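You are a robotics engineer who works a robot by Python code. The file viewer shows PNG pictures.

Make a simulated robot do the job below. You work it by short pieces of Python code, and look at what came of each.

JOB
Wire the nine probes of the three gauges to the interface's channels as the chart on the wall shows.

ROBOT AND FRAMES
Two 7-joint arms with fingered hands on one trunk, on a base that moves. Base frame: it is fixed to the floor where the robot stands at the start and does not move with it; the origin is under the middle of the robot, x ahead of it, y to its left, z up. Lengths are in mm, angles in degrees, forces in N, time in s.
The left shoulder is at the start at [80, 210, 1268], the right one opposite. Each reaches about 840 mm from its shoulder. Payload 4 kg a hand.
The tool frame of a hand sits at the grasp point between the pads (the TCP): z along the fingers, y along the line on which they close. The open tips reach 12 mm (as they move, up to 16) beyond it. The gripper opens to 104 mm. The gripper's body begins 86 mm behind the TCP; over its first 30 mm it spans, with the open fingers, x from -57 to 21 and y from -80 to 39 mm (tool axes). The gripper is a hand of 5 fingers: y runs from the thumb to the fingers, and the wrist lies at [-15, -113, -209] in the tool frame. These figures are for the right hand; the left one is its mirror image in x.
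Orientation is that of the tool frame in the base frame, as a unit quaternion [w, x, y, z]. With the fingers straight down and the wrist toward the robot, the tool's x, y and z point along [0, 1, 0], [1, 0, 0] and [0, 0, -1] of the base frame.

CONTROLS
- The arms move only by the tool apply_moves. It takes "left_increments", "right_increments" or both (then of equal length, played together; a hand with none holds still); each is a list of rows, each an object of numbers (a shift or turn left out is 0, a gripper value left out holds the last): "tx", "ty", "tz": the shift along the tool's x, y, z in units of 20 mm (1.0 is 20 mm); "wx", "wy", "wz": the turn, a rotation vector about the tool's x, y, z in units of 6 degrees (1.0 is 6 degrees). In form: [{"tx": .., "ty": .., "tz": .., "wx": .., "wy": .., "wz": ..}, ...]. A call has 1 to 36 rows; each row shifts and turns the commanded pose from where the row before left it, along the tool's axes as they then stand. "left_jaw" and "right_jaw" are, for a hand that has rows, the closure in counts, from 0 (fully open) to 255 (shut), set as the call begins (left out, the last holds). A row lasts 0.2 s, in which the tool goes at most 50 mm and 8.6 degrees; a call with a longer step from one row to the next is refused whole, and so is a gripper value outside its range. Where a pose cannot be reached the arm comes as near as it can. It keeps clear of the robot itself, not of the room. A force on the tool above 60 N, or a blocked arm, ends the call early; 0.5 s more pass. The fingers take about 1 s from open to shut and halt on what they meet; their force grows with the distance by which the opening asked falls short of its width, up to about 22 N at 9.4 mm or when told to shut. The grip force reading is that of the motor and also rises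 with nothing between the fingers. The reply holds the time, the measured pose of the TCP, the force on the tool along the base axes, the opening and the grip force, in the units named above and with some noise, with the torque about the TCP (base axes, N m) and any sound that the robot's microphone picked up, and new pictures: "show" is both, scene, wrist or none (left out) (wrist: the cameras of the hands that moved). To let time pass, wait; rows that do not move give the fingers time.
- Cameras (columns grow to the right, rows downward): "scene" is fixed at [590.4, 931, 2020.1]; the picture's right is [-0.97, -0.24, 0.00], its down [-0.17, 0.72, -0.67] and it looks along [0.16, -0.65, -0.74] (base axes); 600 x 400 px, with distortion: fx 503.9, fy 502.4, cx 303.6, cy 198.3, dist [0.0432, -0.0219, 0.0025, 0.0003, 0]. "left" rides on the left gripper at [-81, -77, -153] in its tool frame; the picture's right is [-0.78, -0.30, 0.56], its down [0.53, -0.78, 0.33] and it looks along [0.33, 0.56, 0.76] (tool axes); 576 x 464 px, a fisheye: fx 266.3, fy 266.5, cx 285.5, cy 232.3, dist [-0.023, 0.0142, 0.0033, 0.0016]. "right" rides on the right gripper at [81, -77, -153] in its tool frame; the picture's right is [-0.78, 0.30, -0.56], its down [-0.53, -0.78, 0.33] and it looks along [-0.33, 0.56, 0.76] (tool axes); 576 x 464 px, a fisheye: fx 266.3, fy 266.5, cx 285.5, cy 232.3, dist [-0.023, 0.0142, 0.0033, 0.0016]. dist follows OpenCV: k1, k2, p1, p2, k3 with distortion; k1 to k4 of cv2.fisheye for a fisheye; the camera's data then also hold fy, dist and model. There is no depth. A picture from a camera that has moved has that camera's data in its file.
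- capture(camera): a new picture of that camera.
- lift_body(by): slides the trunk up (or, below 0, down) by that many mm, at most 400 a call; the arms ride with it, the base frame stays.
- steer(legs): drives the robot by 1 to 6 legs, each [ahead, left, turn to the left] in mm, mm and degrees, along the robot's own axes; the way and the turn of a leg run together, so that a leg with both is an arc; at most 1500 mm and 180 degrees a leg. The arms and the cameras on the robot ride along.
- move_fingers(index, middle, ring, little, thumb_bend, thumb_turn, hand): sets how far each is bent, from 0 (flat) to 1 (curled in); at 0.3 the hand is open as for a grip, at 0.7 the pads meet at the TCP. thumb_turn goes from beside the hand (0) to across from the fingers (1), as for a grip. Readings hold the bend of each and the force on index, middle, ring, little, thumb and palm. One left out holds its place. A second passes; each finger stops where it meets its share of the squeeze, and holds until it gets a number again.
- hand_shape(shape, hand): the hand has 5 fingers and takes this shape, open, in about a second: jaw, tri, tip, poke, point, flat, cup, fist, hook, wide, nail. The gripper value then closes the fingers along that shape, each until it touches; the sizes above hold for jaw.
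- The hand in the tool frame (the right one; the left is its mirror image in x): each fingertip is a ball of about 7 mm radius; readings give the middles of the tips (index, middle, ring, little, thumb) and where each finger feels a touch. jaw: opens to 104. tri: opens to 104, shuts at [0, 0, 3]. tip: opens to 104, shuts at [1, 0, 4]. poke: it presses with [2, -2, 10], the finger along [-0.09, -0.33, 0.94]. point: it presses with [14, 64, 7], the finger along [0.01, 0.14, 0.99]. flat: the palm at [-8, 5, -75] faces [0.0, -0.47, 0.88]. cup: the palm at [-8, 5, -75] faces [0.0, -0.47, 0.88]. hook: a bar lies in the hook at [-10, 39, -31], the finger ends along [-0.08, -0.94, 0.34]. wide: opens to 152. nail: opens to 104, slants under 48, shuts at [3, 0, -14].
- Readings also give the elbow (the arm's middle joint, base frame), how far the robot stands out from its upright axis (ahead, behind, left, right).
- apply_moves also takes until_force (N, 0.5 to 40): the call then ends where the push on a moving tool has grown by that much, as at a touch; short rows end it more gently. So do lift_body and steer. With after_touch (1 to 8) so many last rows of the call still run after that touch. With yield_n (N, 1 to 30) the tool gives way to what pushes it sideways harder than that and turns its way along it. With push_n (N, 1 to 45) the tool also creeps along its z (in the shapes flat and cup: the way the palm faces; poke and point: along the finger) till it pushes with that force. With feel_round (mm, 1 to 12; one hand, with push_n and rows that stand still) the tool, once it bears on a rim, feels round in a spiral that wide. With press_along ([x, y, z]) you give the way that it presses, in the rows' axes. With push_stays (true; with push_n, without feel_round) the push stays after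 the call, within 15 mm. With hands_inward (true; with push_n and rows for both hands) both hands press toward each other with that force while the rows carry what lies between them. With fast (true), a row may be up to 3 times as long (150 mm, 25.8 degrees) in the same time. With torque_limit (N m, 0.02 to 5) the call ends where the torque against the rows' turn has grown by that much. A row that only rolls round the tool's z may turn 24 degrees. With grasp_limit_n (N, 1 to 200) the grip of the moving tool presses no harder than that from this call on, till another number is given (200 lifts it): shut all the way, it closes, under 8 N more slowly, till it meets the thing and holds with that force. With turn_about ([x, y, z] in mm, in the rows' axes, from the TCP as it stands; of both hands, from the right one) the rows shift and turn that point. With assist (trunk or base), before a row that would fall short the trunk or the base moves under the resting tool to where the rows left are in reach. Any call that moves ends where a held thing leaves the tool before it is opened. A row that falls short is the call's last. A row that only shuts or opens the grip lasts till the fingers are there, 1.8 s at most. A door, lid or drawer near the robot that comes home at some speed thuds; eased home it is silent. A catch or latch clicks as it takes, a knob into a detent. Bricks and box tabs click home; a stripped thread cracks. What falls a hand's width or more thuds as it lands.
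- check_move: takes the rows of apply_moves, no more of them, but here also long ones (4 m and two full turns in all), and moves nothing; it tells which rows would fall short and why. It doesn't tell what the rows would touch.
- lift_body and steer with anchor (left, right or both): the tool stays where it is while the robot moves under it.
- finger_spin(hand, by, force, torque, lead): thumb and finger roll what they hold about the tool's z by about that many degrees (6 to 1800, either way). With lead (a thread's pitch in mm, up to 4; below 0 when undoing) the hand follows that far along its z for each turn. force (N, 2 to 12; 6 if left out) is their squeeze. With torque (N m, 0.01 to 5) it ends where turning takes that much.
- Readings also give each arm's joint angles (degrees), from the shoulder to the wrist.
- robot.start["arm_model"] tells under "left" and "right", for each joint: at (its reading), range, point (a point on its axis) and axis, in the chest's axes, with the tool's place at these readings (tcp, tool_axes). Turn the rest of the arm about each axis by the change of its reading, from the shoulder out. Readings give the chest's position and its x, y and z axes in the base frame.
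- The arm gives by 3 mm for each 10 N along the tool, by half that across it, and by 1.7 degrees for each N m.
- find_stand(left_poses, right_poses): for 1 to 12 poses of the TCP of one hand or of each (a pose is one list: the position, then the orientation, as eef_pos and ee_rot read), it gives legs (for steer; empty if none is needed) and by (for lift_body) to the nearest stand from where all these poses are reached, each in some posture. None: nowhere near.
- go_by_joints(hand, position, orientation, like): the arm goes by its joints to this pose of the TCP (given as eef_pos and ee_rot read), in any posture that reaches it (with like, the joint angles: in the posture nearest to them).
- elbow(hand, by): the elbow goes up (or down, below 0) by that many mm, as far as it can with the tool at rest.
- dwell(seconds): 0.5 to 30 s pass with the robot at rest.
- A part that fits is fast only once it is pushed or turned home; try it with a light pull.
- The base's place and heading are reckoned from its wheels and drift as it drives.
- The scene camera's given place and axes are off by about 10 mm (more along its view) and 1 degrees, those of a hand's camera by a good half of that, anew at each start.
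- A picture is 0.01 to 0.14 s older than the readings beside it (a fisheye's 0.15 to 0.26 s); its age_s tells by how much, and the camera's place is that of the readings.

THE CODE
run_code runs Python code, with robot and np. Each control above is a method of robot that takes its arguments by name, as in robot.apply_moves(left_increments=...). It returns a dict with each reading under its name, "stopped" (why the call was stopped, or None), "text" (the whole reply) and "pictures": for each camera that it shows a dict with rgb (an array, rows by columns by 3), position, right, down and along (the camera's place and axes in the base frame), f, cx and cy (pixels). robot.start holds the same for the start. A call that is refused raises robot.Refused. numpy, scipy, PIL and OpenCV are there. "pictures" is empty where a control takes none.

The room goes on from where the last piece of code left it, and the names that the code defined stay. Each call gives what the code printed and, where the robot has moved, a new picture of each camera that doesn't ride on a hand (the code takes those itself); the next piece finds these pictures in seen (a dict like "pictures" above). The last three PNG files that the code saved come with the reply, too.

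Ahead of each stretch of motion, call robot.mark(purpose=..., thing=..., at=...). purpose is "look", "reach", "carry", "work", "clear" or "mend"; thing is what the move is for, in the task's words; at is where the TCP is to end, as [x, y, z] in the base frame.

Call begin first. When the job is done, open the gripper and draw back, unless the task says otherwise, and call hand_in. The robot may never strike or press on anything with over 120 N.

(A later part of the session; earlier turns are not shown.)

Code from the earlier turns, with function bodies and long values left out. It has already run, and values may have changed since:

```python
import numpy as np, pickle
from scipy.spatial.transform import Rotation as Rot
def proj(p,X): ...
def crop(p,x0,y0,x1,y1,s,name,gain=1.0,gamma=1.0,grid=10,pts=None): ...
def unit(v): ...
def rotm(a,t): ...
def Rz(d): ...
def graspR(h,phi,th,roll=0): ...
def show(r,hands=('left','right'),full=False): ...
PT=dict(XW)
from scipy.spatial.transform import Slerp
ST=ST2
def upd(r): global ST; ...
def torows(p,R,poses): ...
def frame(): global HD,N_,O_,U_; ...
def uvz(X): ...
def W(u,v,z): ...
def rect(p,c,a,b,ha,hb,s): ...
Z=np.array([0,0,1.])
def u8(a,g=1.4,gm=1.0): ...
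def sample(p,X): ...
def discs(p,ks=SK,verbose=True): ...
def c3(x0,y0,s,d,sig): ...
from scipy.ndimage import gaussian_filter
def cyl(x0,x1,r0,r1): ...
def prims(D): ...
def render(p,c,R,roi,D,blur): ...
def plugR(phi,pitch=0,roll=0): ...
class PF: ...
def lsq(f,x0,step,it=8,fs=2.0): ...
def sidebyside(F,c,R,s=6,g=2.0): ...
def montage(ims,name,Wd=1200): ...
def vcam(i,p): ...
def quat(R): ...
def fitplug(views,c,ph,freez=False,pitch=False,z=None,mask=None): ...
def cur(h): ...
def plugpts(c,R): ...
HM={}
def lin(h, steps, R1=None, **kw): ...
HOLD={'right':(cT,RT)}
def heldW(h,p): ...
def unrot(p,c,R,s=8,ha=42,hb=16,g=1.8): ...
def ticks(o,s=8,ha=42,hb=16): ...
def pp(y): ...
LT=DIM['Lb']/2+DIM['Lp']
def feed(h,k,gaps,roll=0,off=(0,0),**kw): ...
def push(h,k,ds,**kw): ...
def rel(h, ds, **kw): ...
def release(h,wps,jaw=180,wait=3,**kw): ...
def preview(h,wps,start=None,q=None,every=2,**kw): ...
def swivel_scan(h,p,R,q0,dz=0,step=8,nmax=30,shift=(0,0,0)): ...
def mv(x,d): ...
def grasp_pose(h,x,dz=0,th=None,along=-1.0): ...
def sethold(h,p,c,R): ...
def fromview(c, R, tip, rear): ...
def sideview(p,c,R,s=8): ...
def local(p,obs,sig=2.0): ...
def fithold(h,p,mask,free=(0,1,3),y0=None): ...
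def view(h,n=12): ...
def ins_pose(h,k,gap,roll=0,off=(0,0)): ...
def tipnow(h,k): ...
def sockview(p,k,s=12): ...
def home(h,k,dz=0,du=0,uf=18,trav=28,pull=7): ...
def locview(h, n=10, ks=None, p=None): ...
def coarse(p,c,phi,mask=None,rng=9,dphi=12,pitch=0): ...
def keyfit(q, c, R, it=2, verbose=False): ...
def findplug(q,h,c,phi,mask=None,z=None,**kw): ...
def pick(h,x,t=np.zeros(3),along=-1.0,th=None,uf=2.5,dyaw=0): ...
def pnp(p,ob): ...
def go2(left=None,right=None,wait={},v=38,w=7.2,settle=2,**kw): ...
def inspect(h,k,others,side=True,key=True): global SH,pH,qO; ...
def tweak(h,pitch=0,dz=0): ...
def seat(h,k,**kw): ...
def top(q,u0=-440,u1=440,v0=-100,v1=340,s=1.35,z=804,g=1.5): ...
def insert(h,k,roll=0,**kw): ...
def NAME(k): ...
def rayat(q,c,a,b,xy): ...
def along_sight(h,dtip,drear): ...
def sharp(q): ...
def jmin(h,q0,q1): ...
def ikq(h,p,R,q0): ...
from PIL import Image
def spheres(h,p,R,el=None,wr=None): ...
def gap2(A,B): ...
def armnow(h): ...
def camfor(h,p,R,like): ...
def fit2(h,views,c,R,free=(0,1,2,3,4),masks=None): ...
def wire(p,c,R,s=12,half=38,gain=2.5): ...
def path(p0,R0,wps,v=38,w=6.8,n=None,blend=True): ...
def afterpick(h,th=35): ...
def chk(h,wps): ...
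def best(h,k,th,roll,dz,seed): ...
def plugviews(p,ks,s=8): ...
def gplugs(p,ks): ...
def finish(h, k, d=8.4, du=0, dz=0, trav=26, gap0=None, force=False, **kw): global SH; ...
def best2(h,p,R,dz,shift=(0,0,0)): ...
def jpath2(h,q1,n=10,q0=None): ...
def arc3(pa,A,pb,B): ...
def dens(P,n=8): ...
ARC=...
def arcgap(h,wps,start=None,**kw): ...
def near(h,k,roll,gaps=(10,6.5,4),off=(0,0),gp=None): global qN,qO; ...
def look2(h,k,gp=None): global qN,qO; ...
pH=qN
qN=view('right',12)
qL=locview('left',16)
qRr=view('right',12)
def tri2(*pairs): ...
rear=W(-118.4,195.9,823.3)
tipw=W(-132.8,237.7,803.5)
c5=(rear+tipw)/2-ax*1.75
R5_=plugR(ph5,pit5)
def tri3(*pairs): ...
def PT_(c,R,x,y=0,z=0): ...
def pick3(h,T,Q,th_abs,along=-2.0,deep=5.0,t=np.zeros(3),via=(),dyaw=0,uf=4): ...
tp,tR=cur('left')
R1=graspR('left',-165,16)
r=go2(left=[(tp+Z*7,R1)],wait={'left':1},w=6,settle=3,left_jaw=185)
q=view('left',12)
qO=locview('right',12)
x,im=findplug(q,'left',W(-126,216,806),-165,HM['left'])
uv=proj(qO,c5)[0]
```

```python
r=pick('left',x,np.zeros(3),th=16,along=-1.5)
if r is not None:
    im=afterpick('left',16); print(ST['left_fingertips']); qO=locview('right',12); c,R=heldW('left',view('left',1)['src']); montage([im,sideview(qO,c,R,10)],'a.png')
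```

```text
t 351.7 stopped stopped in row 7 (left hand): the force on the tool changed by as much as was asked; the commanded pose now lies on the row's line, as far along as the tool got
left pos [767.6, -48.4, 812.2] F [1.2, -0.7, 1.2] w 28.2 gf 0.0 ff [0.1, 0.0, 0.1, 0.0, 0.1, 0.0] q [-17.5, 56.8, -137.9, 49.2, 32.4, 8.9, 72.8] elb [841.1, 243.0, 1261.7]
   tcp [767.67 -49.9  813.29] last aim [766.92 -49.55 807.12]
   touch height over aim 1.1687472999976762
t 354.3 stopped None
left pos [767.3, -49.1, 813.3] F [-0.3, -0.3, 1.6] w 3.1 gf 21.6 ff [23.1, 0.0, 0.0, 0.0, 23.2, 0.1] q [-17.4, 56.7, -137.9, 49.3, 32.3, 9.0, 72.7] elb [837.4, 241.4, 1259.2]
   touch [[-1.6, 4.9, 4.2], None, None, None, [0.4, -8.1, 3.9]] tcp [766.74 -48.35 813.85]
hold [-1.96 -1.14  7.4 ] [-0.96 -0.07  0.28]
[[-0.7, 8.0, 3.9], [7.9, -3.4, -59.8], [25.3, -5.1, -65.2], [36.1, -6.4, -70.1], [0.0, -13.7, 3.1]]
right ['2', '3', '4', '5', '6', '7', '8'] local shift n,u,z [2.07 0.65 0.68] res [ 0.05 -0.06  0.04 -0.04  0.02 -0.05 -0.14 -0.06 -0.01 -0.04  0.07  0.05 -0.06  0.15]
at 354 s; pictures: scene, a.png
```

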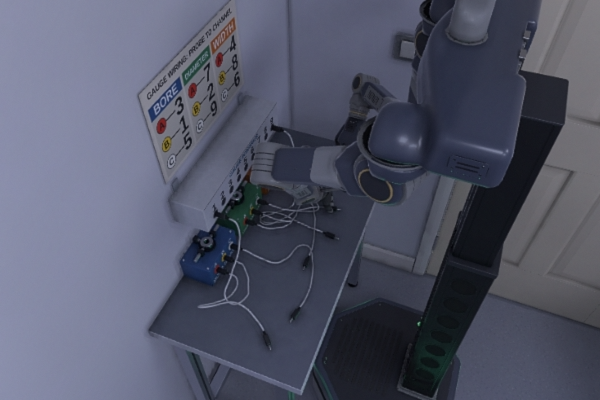

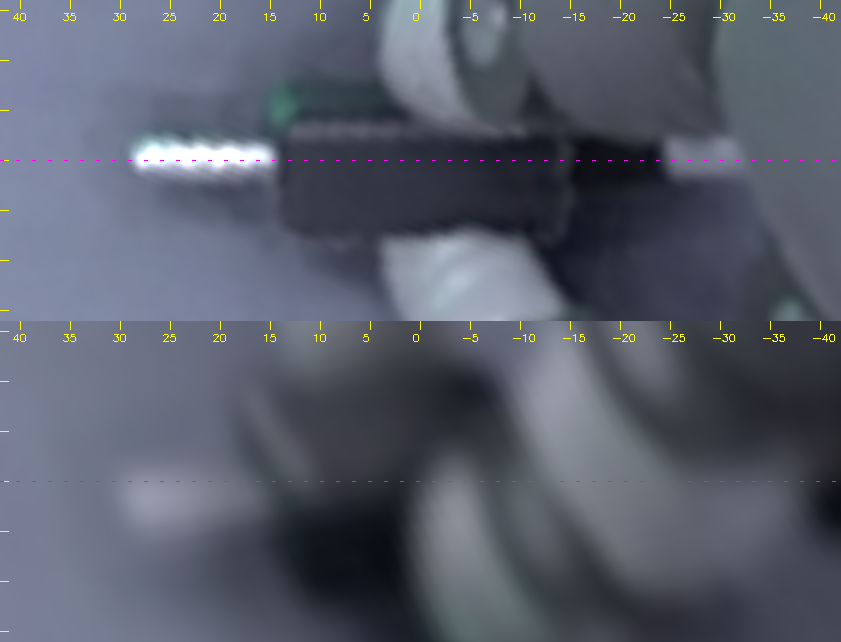

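```python
SH=np.zeros(3); tp,tR=cur('left'); th=16
for roll in (18,28):
    pe,Re=ins_pose('left','4',16,roll)
    w5=[(tp+Z*14-N_*25-U_*7,tR),(W(-165,370,842),graspR('left',-165,th)),(W(-105,335,925),graspR('left',-125,th,5)),(W(5,185,1015),graspR('left',-50,th,roll-4)),(pe,Re)]
    print(roll,chk('left',w5+[ins_pose('left','4',-24,roll)]),len(path(tp,tR,w5,w=7.8))); qq=preview('left',w5,every=3,w=7.8)
```

```text
18 every row is in reach 27
[-128.  224.  823.] [ -16.   57. -136.   54.   31.    6.   72.] 0.0 [ 842.  247. 1262.] (11, 'table', 0)
[-159.  345.  837.] [  -8.   35. -112.   68.   17.  -22.   56.] 0.0 [ 776.  307. 1172.] (26, 'table', 0)
[-153.  364.  864.] [   8.   17. -107.   79.   -2.  -39.   57.] 0.0 [ 688.  358. 1126.] (55, 'table', 0)
[-110.  339.  919.] [  25.   19. -123.   96.  -12.  -61.   82.] 0.0 [ 695.  386. 1132.] (106, 'table', 0)
[-74. 306. 955.] [  28.   21. -125.  104.  -14.  -78.  101.] 0.0 [ 703.  395. 1137.] (141, 'table', 0)
[-38. 261. 985.] [  33.   19. -120.  109.  -13.  -91.  110.] 0.0 [ 688.  400. 1132.] (170, 'table', 0)
[  -5.  207. 1008.] [  33.    6.  -99.  109.  -21. -100.  107.] 0.0 [ 620.  370. 1114.] (168, 'iface', 2)
[  19.  149. 1023.] [  -1.   16.  -59.  103.  -13. -110.  123.] 0.0 [ 670.  344. 1120.] (124, 'iface', 1)
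[  39.   79. 1033.] [ -35.   22.   -7.   91.  -23. -112.  125.] 0.0 [ 666.  276. 1125.] (69, 'iface', 0)
[  47.   47. 1035.] [ -42.   28.    7.   83.  -28. -111.  128.] 0.0 [ 674.  243. 1137.] (39, 'iface', 0)
every row is in reach
28 every row is in reach 28
[-128.  223.  823.] [ -16.   57. -136.   54.   31.    6.   72.] 0.0 [ 842.  247. 1262.] (11, 'table', 0)
[-158.  341.  837.] [  -8.   36. -113.   68.   17.  -21.   56.] 0.0 [ 779.  305. 1175.] (25, 'table', 0)
[-155.  365.  861.] [   6.   17. -105.   78.   -1.  -38.   56.] 0.0 [ 692.  354. 1127.] (53, 'table', 0)
[-114.  342.  915.] [  25.   19. -123.   94.  -12.  -59.   80.] 0.0 [ 694.  385. 1132.] (102, 'table', 0)
[-80. 311. 950.] [  29.   22. -125.  104.  -11.  -74.   98.] 0.0 [ 706.  397. 1138.] (136, 'table', 0)
[-45. 270. 980.] [  35.   22. -121.  110.   -6.  -86.  108.] 0.0 [ 699.  410. 1139.] (164, 'table', 0)
[ -13.  221. 1004.] [  40.   16. -108.  112.   -5.  -95.  110.] 0.0 [ 662.  400. 1125.] (171, 'iface', 2)
[  12.  167. 1019.] [  16.   12.  -69.  108.   -6. -104.  115.] 0.0 [ 648.  363. 1117.] (133, 'iface', 2)
[  34.  102. 1030.] [   2.   21.  -50.  100.   -0. -109.  131.] 0.0 [ 691.  344. 1126.] (86, 'iface', 1)
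[  48.   47. 1035.] [  -7.   27.  -34.   89.    0. -110.  141.] 0.0 [ 718.  316. 1137.] (39, 'iface', 0)
every row is in reach
at 354 s; pictures: scene
```

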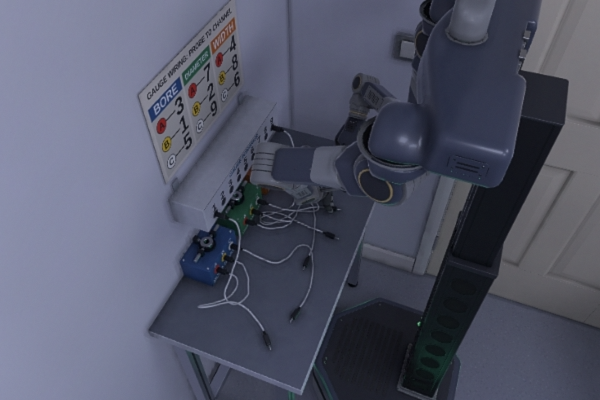

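```python
roll=24; pe,Re=ins_pose('left','4',16,roll)
w5=[(tp+Z*14-N_*25-U_*7,tR),(W(-165,365,842),graspR('left',-165,th)),(W(-105,330,925),graspR('left',-125,th,5)),(W(5,185,1015),graspR('left',-50,th,roll-4)),(pe,Re)]
robot.mark(purpose='carry',thing='WIDTH probe A lead to '+NAME('4'),at=pe.tolist())
r=go2(left=w5,w=7.6,v=34,settle=3)
inspect('left','4',['3','4','5'])
Image.fromarray(u8(pH['rgb'],1.2,0.9)).resize((1152,928),Image.LANCZOS).save('b.png')
Image.fromarray(u8(qO['rgb'],1.5,0.85)).resize((1152,928),Image.LANCZOS).save('c.png')
```

```text
t 360.6 stopped None
left pos [949.6, 102.1, 1033.5] F [0.9, 0.1, 1.4] w 2.5 gf 22.3 ff [22.8, 0.1, 0.0, 0.1, 22.7, 0.0] q [-1.0, 32.7, -48.7, 87.0, 7.2, -112.4, 149.1] elb [749.4, 332.1, 1151.7]
    [] rows 31
   err left [ 0.37 -0.55 -1.49] [-0.23  0.34  0.22]
[] hold change [ 0.68 -0.75  0.   -4.02  0.    0.  ]
  span front-rear 39.0
   key-vs-model [-1.   -0.33  0.  ] 1.6
hold [-2.56 -1.94  7.58] [-0.95 -0.14  0.28]
tip [-2.82 14.96 -0.56]
right ['2', '3', '4', '5', '6', '7', '8'] local shift n,u,z [2.92 1.24 0.61] res [-0.67 -1.32  0.05  0.05  0.07  0.01  0.07  0.01  0.04  0.01  0.    0.06 -0.06  0.05]
at 361 s; pictures: scene, a.png, b.png, c.png
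```

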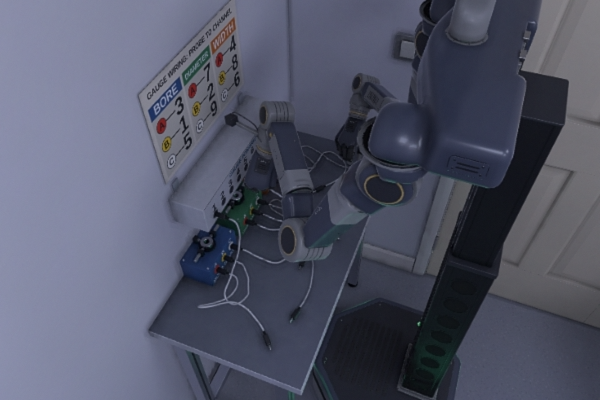

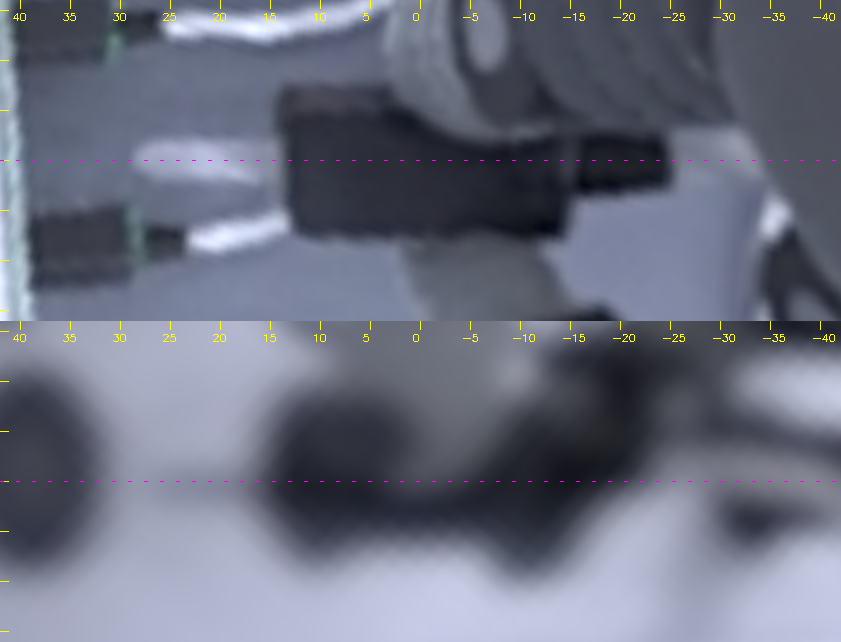

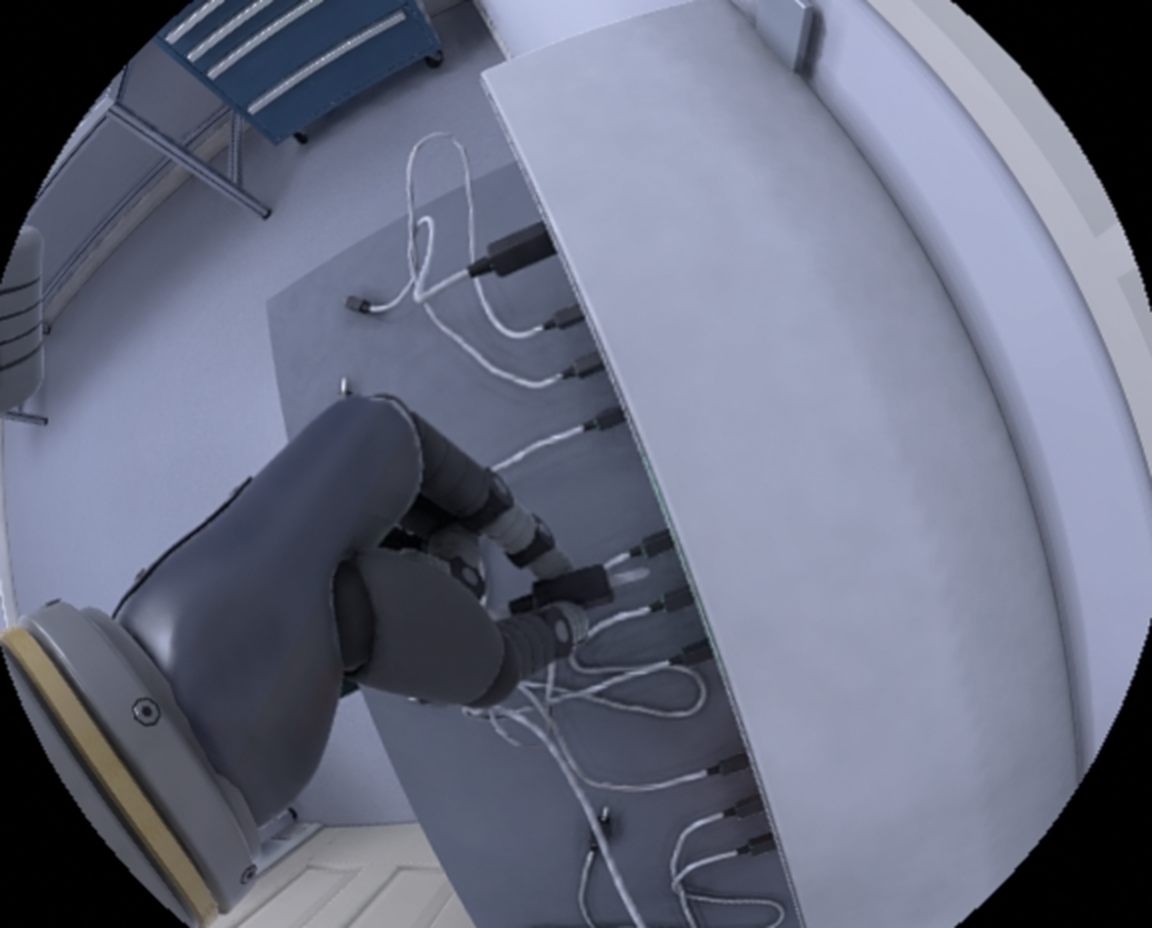

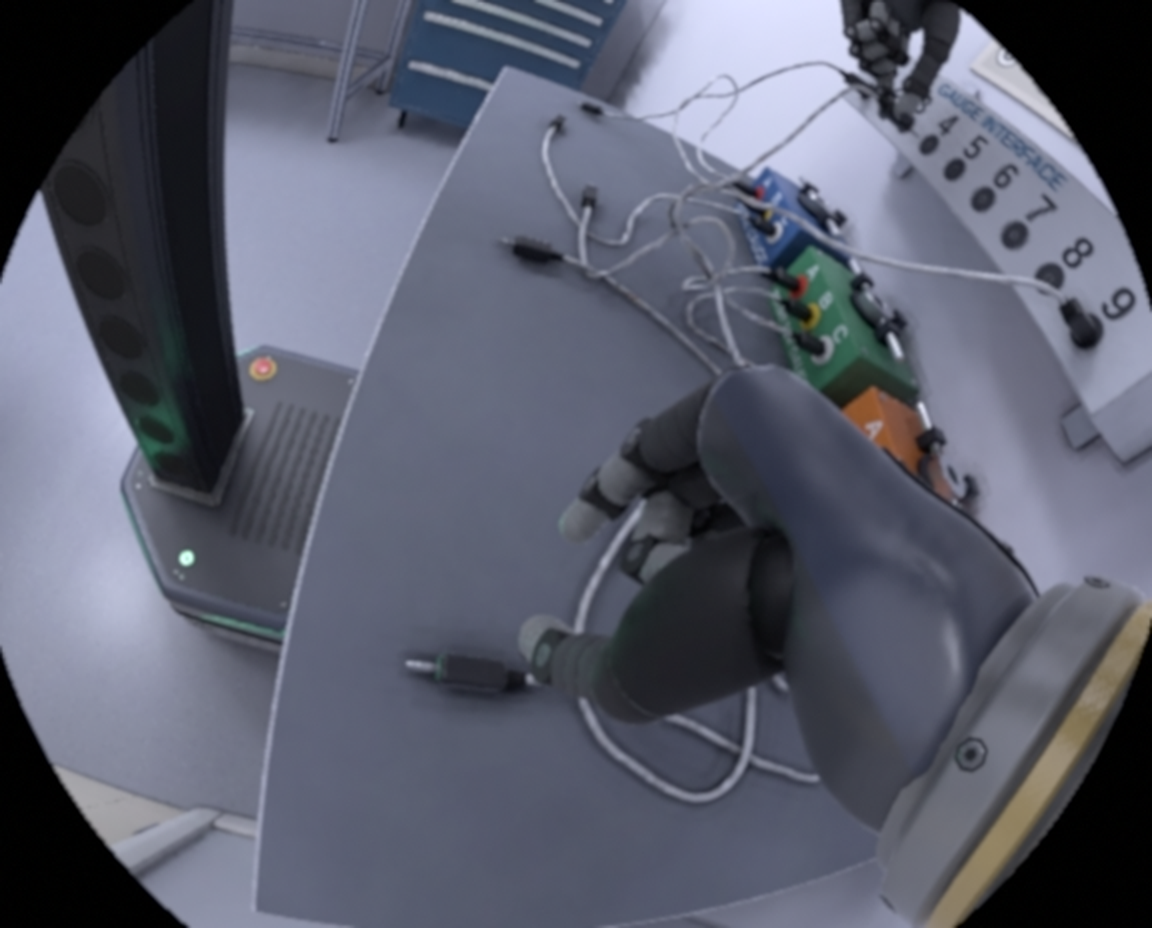

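```python
def relief(p,k,verbose=False):
    # place of the black sleeve's end on a seated plug, as (n,u) offsets from where the model has it
    s=4; I=rect(p,PT[k]-N_*38.3,-N_,U_,10,7,s).mean(2); xs=np.arange(-10*s,10*s+1)/s; ys=np.arange(-7*s,7*s+1)/s
    pr=I[:,(xs>-7)&(xs<-3)].mean(1); pr=gaussian_filter(pr,2); bg=np.linspace(pr[:4].mean(),pr[-4:].mean(),len(pr)); w=np.clip(bg-pr-0.3*(bg-pr).max(),0,None); y=(w*ys).sum()/w.sum()
    g=np.gradient(gaussian_filter(I[abs(ys-y)<1.2].mean(0),2)); g[(xs<-5)|(xs>5)]=0; x=xs[g.argmax()]
    return round(-x,1),round(y,1)
print({k:relief(pH,k) for k in ('bC','gA','gB','gC','oA')})
Image.fromarray(np.vstack([gplugs(pH,['gA','gB','gC']),gplugs(pH,['1','bC','oA'])])).save('a.png')
print(uvz(pH['position']))
```

```text
{'bC': (np.float64(0.2), np.float64(-1.8)), 'gA': (np.float64(-0.2), np.float64(-1.5)), 'gB': (np.float64(-0.2), np.float64(-1.1)), 'gC': (np.float64(-0.5), np.float64(-1.4)), 'oA': (np.float64(-1.8), np.float64(-0.7))}
[[  56.34   -3.09 1214.53]]
at 361 s; pictures: a.png
```

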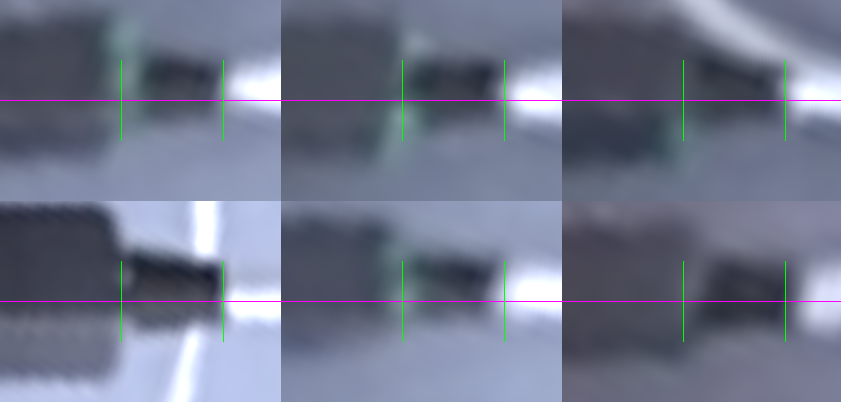

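```python
SH=-N_*0.4-U_*0.6+Z*0.5
near('left','4',24,gaps=(5,),gp=['gA','gB','gC'])
print({k:relief(qN,k) for k in ('bC','gA','gB','gC')})
```

```text
t 361.9 stopped None
left pos [958.3, 101.3, 1035.5] F [0.0, -0.9, -0.6] w 2.3 gf 21.7 ff [21.7, 0.0, 0.1, 0.0, 21.7, 0.1] q [-2.9, 35.0, -46.4, 83.7, 8.7, -113.4, 151.5] elb [760.3, 325.8, 1160.6]
tip [-0.06  5.39  2.2 ]
right ['4', '5', '6', '7', '8'] local shift n,u,z [ 1.62 -0.13 -0.37] res [-0.09 -0.02  0.02 -0.02 -0.01 -0.02  0.03  0.01  0.02  0.03]
{'bC': (np.float64(-0.2), np.float64(-1.8)), 'gA': (np.float64(-0.5), np.float64(-0.8)), 'gB': (np.float64(-1.2), np.float64(-1.9)), 'gC': (np.float64(-0.5), np.float64(-1.7))}
at 362 s; pictures: scene, a.png
```

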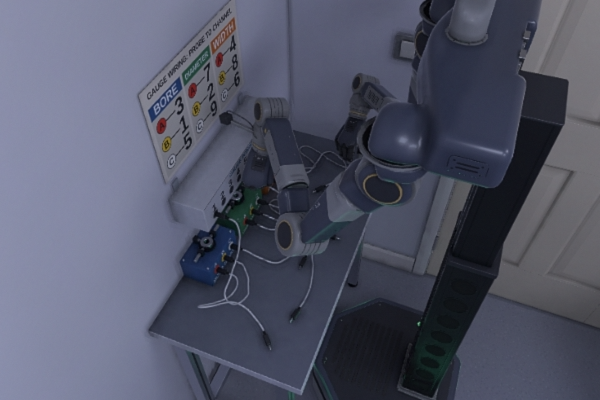

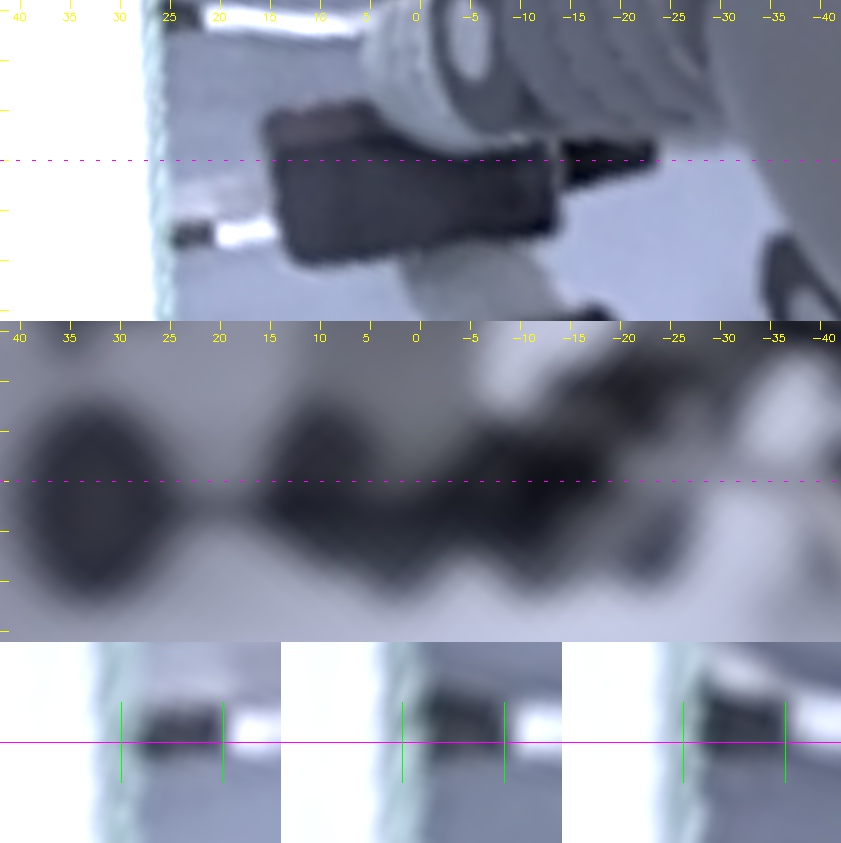

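```python
def reseat(h,tip,rear,ztip,zrear):
    # tip, rear: (along, across) in the last own picture; ztip, zrear: heights in the last side picture
    global pH
    pH=qN; c,R=heldW(h,qN['src']); s0=qN['position']; out=[]
    for (a,b),z in ((tip,ztip),(rear,zrear)):
        X=c+R@np.array([a,b,0.]); d=s0-X; out.append(X+d*((c[2]+z-X[2])/d[2]))
    a=unit(out[0]-out[1]); b=unit(np.cross(R[:,2],a)); mid=(out[0]+out[1])/2-a*1.75
    sethold(h,qN['src'],mid,np.array([a,b,np.cross(a,b)]).T); print('axis n,u,z',np.array([N_,U_,Z])@a)
def aim(h,k,gap,dyaw=0,dpitch=0,gp=None,off=(0,0)):
    p,Rt=cur(h); cT,RT=HOLD[h]; tv=cT+RT[:,0]*LT; R1=Rz(dyaw)@rotm(U_,np.radians(-dpitch))@Rt; t1=PT[k]+SH-N_*gap+off[0]*U_+off[1]*Z; t0=p+Rt@tv
    Rm=Slerp([0,1],Rot.from_matrix(np.array([Rt,R1])))(0.5).as_matrix()
    poses=[((t0+t1)/2-Rm@tv,Rm)]+[(t1-R1@tv,R1)]*3
    r=upd(robot.apply_moves(**{h+'_increments':torows(p,Rt,poses)})); show(r,[h]); print('tip',tipnow(h,k),r[h+'_fingertips'][0],r[h+'_fingertips'][4]); look2(h,k,gp)
SH=-N_*0.5-U_*0.9+Z*0.2
reseat('left',(28.3,4.0),(-23.3,-1.0),-2.7,0.5); print(tipnow('left','4'))
aim('left','4',4.0,dyaw=-3,gp=['gA','gB','gC'])
```

```text
hold [-3.35 -0.56  8.24] [-0.95 -0.03  0.3 ]
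axis n,u,z [ 0.99  0.08 -0.06]
[ 3.76  4.6  -0.3 ]
t 363.5 stopped None
left pos [958.9, 98.8, 1036.0] F [-0.2, -0.5, 0.0] w 2.0 gf 22.3 ff [22.2, 0.1, 0.0, 0.0, 22.0, 0.0] q [-2.6, 35.2, -46.9, 83.7, 8.9, -112.8, 149.0] elb [763.6, 326.1, 1159.6]
tip [ 0.83  2.41 -1.5 ] [-1.0, 9.0, 5.0] [-1.3, -11.5, 3.1]
right ['4', '5', '6', '7', '8'] local shift n,u,z [ 1.54 -0.17 -0.33] res [-0.12 -0.    0.03  0.   -0.01 -0.04  0.03 -0.01  0.02  0.03]
at 364 s; pictures: scene, a.png
```

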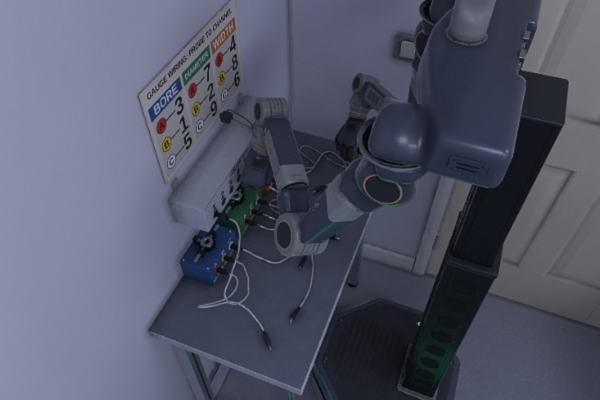

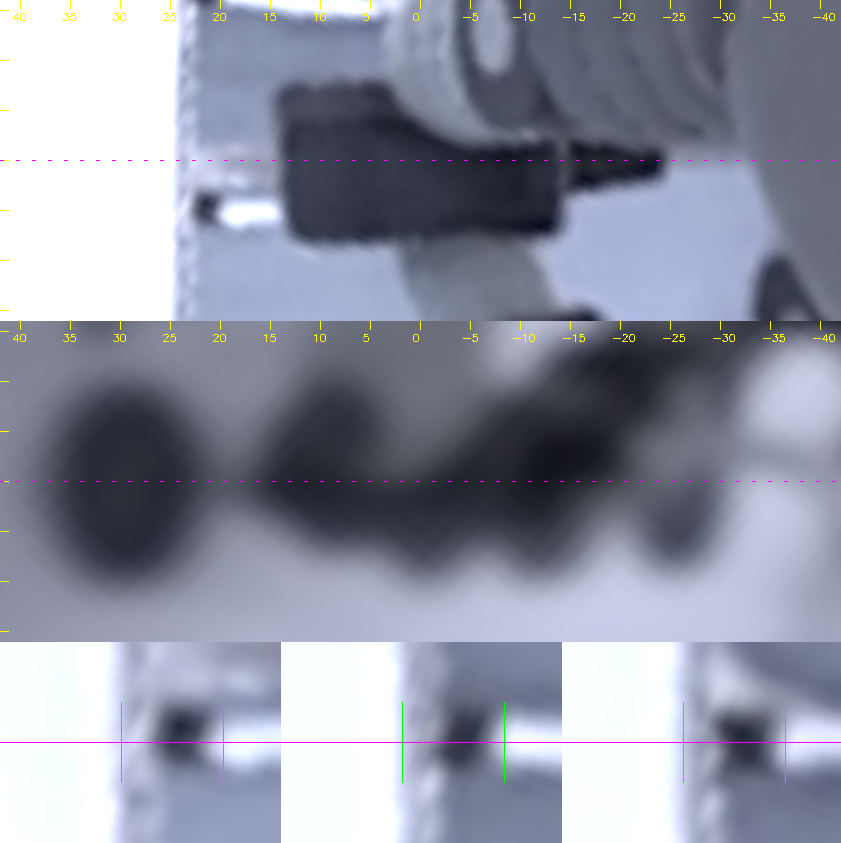

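```python
ok=finish('left','4',8.4,du=-0.4,dz=0.2,gap0=2.8)
```

```text
t 365.6 stopped stopped in row 6 (left hand): the force on the tool changed by as much as was asked; the commanded pose now lies on the row's line, as far along as the tool got
left pos [966.3, 97.9, 1036.5] F [-0.6, 1.5, 0.3] w 1.8 gf 22.0 ff [22.2, 0.0, 0.0, 0.0, 21.8, 0.0] q [-2.8, 36.0, -46.4, 82.3, 9.1, -112.1, 148.5] elb [763.3, 323.3, 1161.7]
   F n,u,z [-0.78  1.42  0.3 ] tcp [  45.83   29.51 1035.39] ["stopped in row 6 (left hand): the force on the tool changed by as much as was asked; the commanded pose now lies on the row's line, as far along as the tool got"]
gap -2.875589238081305
t 369.9 stopped None
left pos [980.2, 95.9, 1034.5] F [-0.5, 3.1, -1.9] w 1.6 gf 22.2 ff [24.5, 0.0, 0.0, 0.0, 21.4, 0.0] q [-3.6, 37.6, -45.0, 79.3, 9.6, -110.8, 147.0] elb [770.7, 320.3, 1164.6]
   F n,u,z [-0.87  3.02 -1.9 ] tcp [  46.55   15.85 1035.35] ['heard: snap']
   tip [  1.52 -16.49  -2.34] [-0.95, 2.89, -1.23]
t 370.8 stopped None
left pos [979.8, 96.1, 1034.5] F [2.3, 1.6, -1.5] w 1.6 gf 22.3 ff [24.4, 0.0, 0.0, 0.1, 22.4, 0.1] q [-3.4, 37.3, -45.1, 79.8, 9.3, -110.8, 147.1] elb [770.4, 321.0, 1165.1]
   F n,u,z [ 2.09  1.87 -1.5 ] tcp [  46.33   16.61 1035.4 ] []
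SNAP
right ['2', '3', '5', '6', '7', '8'] local shift n,u,z [ 1.4  -0.12 -0.09] res [-0.06 -0.14 -1.96  2.64  0.09  0.09  0.03 -0.1   0.07 -0.02  0.05 -0.06]
at 371 s; pictures: scene, a.png
```

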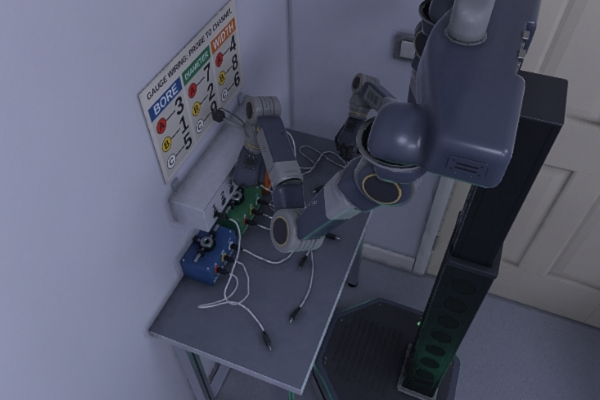

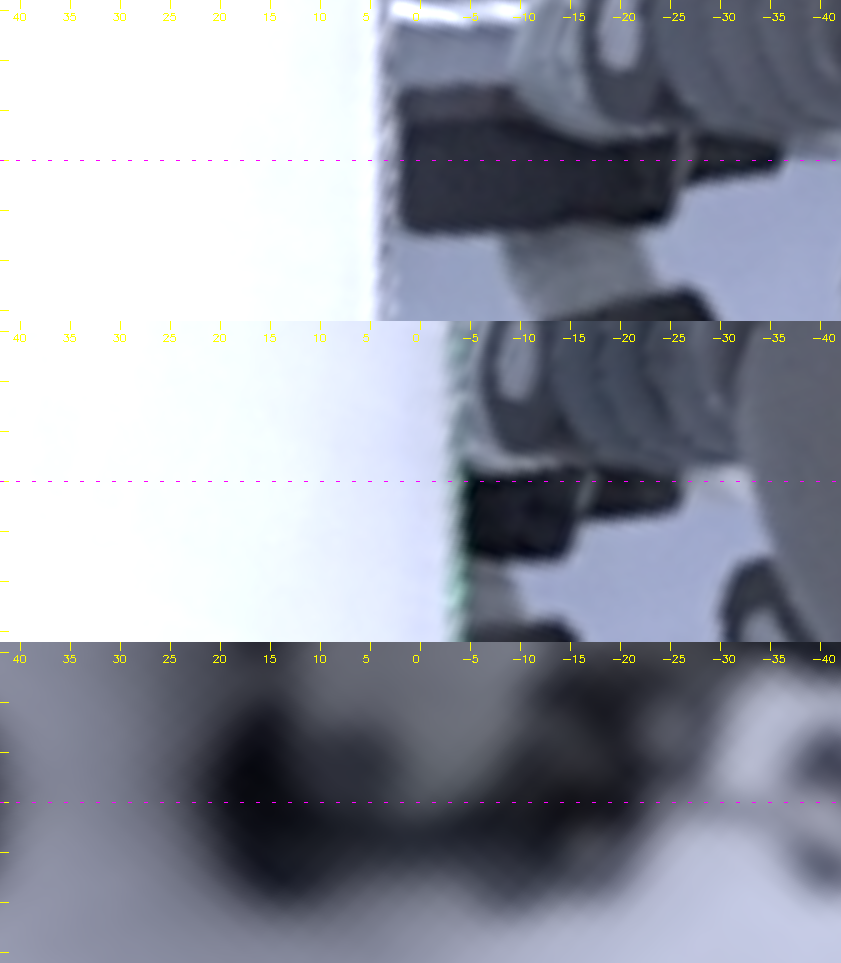

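```python
qO=locview('right',16,ks=['5','6','7','8']); sc=view('scene',16)
a=crop(qO,235,25,445,200,4.4,None,gain=1.7,gamma=0.9,grid=20); b=crop(sc,285,205,350,285,9.63,None,gain=2.2,gamma=0.9,grid=10)
n=min(a.shape[0],b.shape[0]); Image.fromarray(np.hstack([a[:n],b[:n]])).save('a.png')
qq_=view('left',12); Image.fromarray(u8(qq_['rgb'],1.3,0.9)).resize((1152,928),Image.LANCZOS).save('b.png')
```

```text
right ['5', '6', '7', '8'] local shift n,u,z [ 0.83 -0.59 -0.18] res [-0.01  0.07 -0.05 -0.1   0.01  0.01  0.03  0.01]
at 371 s; pictures: a.png, b.png
```

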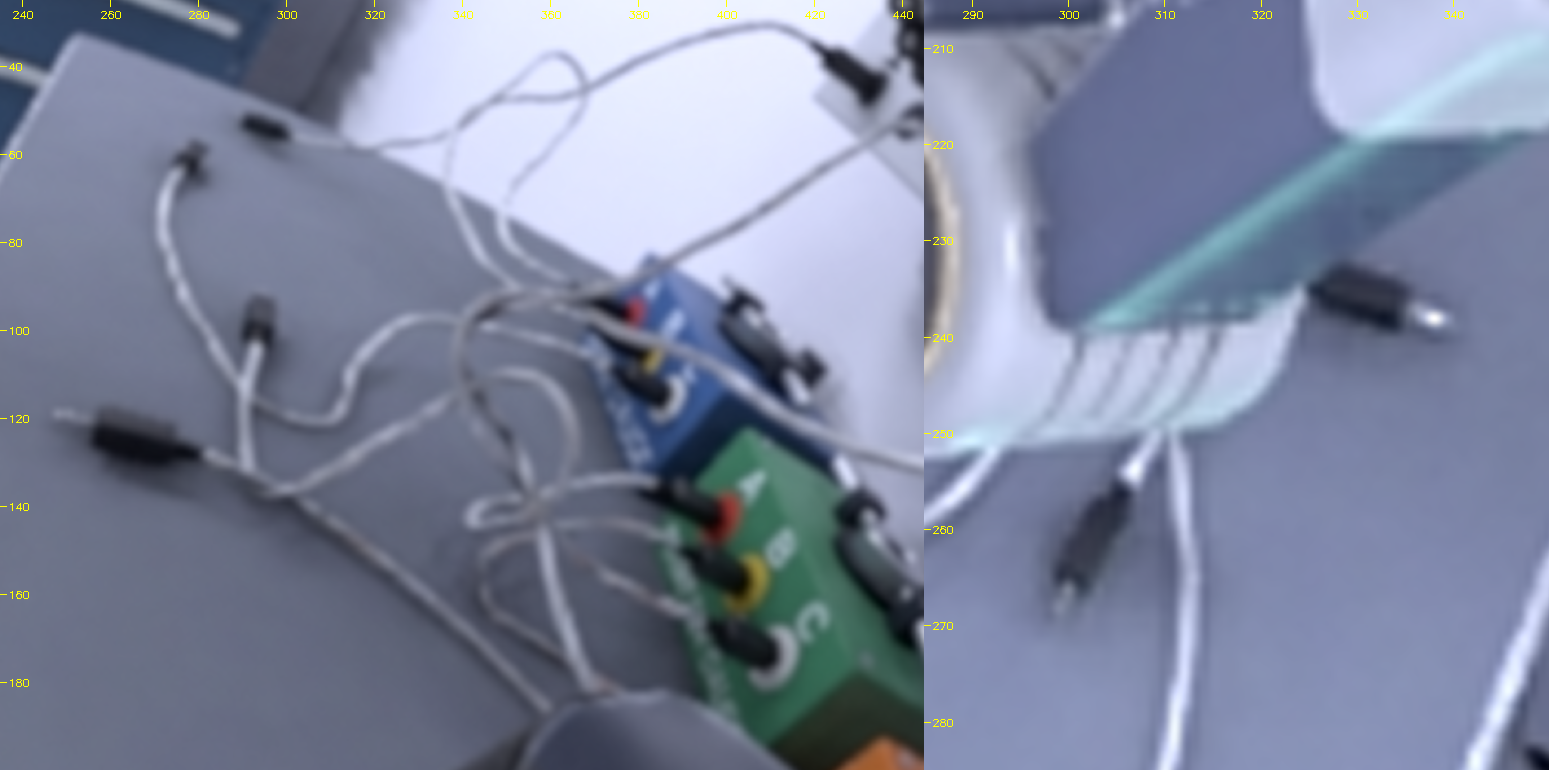

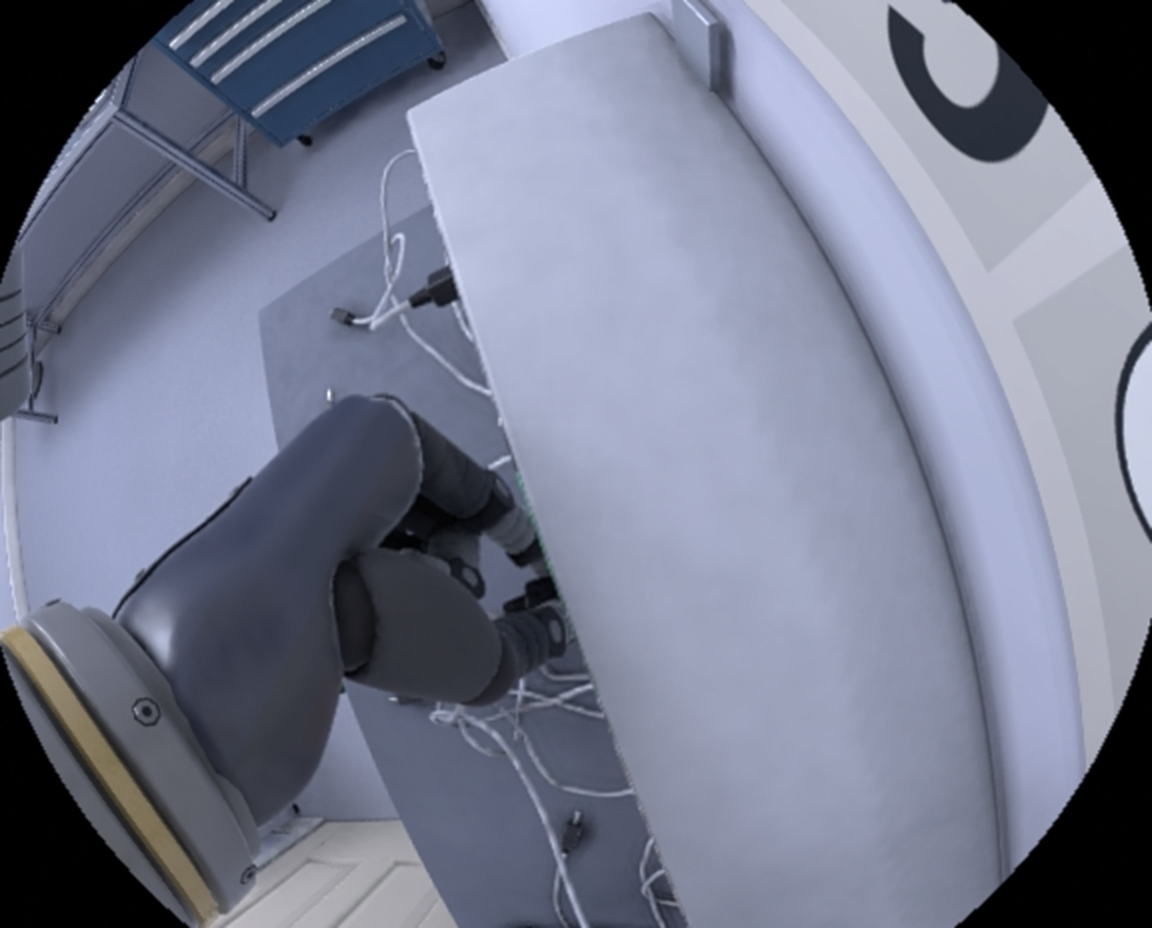

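```python
T4=tri2((qO,(247,119)),(sc,(339.8,238.3))); Q4=tri2((qO,(280.5,127.7)),(sc,(324.3,235))); print(uvz(T4),uvz(Q4),np.linalg.norm(T4-Q4))
J=tri2((qO,(338.5,104)),(qq_,(219,358))); print(uvz(J))
M3n=arc3(qO,[(440,129),(420,122),(400,110),(380,101),(360,95),(345,95)],qq_,[(295,464),(283,435),(270,405),(256,380),(240,365),(225,357),(218,358)])
print(uvz(tri2((qO,(349,109.5)),(qq_,(243,377)))))
```

```text
[[-22.7  273.97 805.65]] [[-17.59 223.55 806.55]] 50.69230484877547
[[-27.5  173.53 887.13]]
(440, 129) [-116.   92.  960.] 0.3
(420, 122) [-90.  99. 945.] 0.2
(400, 110) [-56. 109. 933.] -0.3
(380, 101) [-34. 128. 921.] 0.1
(360, 95) [-22. 151. 910.] 0.0
(345, 95) [-23. 169. 901.] -0.2
[[-56.59 156.74 892.98]]
at 371 s; pictures: none, as the robot has not moved
```

```python
ARC['M3']=dens([W(-42,40,842),W(-42,110,850),W(-30,165,875),W(-23,172,897),W(-22,151,910),W(-34,128,921),W(-56,109,933),W(-116,92,960),W(-165,65,1015),W(-176,37,1029)])
ARC['M5']=dens([W(-138,40,842),W(-125,115,830),W(-50,150,865),W(-25,178,890),W(-10,150,925),W(35,65,1015),W(44,37,1029)])
ax=unit(T4-Q4); x4=np.r_[(T4+Q4)/2-ax*1.75,np.degrees(np.arctan2(ax[1],ax[0])),0]; x4[2]=806; print(x4,uvz(x4[:3]))
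gp,gR=grasp_pose('left',x4,th=16); tp,tR=cur('left')
hov=gp+Z*36-N_*8+U_*6
wl=[(tp-N_*14-tR[:,2]*26,tR),(W(55,160,1045),graspR('left',-55,16,15)),(W(20,260,960),graspR('left',-130,16,4)),(hov+Z*25-N_*8,graspR('left',-175,16)),(hov,gR)]
print(chk('left',wl+[(gp-Z*4,gR)]),arcgap('left',wl[1:],start=wl[0])); qq=preview('left',wl,every=4,w=7.8)
robot.mark(purpose='reach',thing='free plug of the DIAMETER probe B lead',at=gp.tolist())
r=go2(left=wl,wait={'left':3},w=7.8,settle=3,left_jaw=185)
q=view('left',12); qO=locview('right',12,ks=['5','6','7','8'])
x,im=findplug(q,'left',x4,x4[3],HM['left'])
montage([im,sideview(qO,x[:3],plugR(x[3]),10)],'a.png')
Image.fromarray(u8(q['rgb'],1.3,0.9)).resize((1152,928),Image.LANCZOS).save('b.png')
Image.fromarray(crop(qO,235,25,445,200,5,None,gain=1.7,gamma=0.9,grid=20)).save('c.png')
```

```text
[742.24  59.28 806.   178.79   0.  ] [[-19.97 247.02 806.  ]]
every row is in reach {'L1': 81, 'L2': 187, 'M3': 12, 'M5': 9}
[  53.   28. 1051.] [  10.   51.  -72.   84.   34. -108.  163.] 0.0 [ 828.  368. 1218.] (20, 'iface', 0)
[  59.  104. 1055.] [  20.   38.  -80.  105.   17. -112.  141.] 0.0 [ 774.  397. 1174.] (83, 'iface', 1)
[  54.  165. 1044.] [  39.   27. -101.  117.    1. -104.  112.] 0.0 [ 709.  429. 1147.] (128, 'iface', 2)
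[  42.  218. 1018.] [  52.   40. -129.  123.    1.  -82.  104.] 0.0 [ 733.  490. 1190.] (166, 'iface', 2)
[ 26. 255. 977.] [  48.   50. -140.  118.   -1.  -58.   94.] 0.0 [ 774.  503. 1230.] (163, 'table', 0)
[  5. 261. 931.] [  37.   56. -138.  104.    9.  -30.   72.] 0.0 [ 817.  477. 1257.] (119, 'table', 0)
[-14. 258. 863.] [  11.   62. -143.   80.   25.    1.   58.] 0.0 [ 872.  365. 1288.] (51, 'table', 0)
[-14. 252. 848.] [   9.   61. -143.   75.   -2.    6.   82.] 0.0 [ 869.  356. 1280.] (36, 'table', 0)
every row is in reach
t 378.2 stopped None
left pos [734.7, 65.6, 847.8] F [1.1, -0.3, 0.6] w 30.3 gf 0.0 ff [0.1, 0.1, 0.0, 0.0, 0.0, 0.0] q [8.7, 61.0, -142.9, 75.7, -3.4, 5.0, 83.5] elb [871.2, 356.6, 1280.6]
    [] rows 32
   err left [-2.57  0.87 -0.33] [ 0.1  -0.24  0.09]
right ['5', '6', '7', '8'] local shift n,u,z [ 1.35 -0.79 -0.67] res [ 0.03 -0.05 -0.03 -0.06  0.01  0.03 -0.02  0.03]
  span front-rear 38.5
plug [744.47  57.97 806.   173.44] [-21.   244.65 806.  ]
at 378 s; pictures: scene, a.png, b.png, c.png
```

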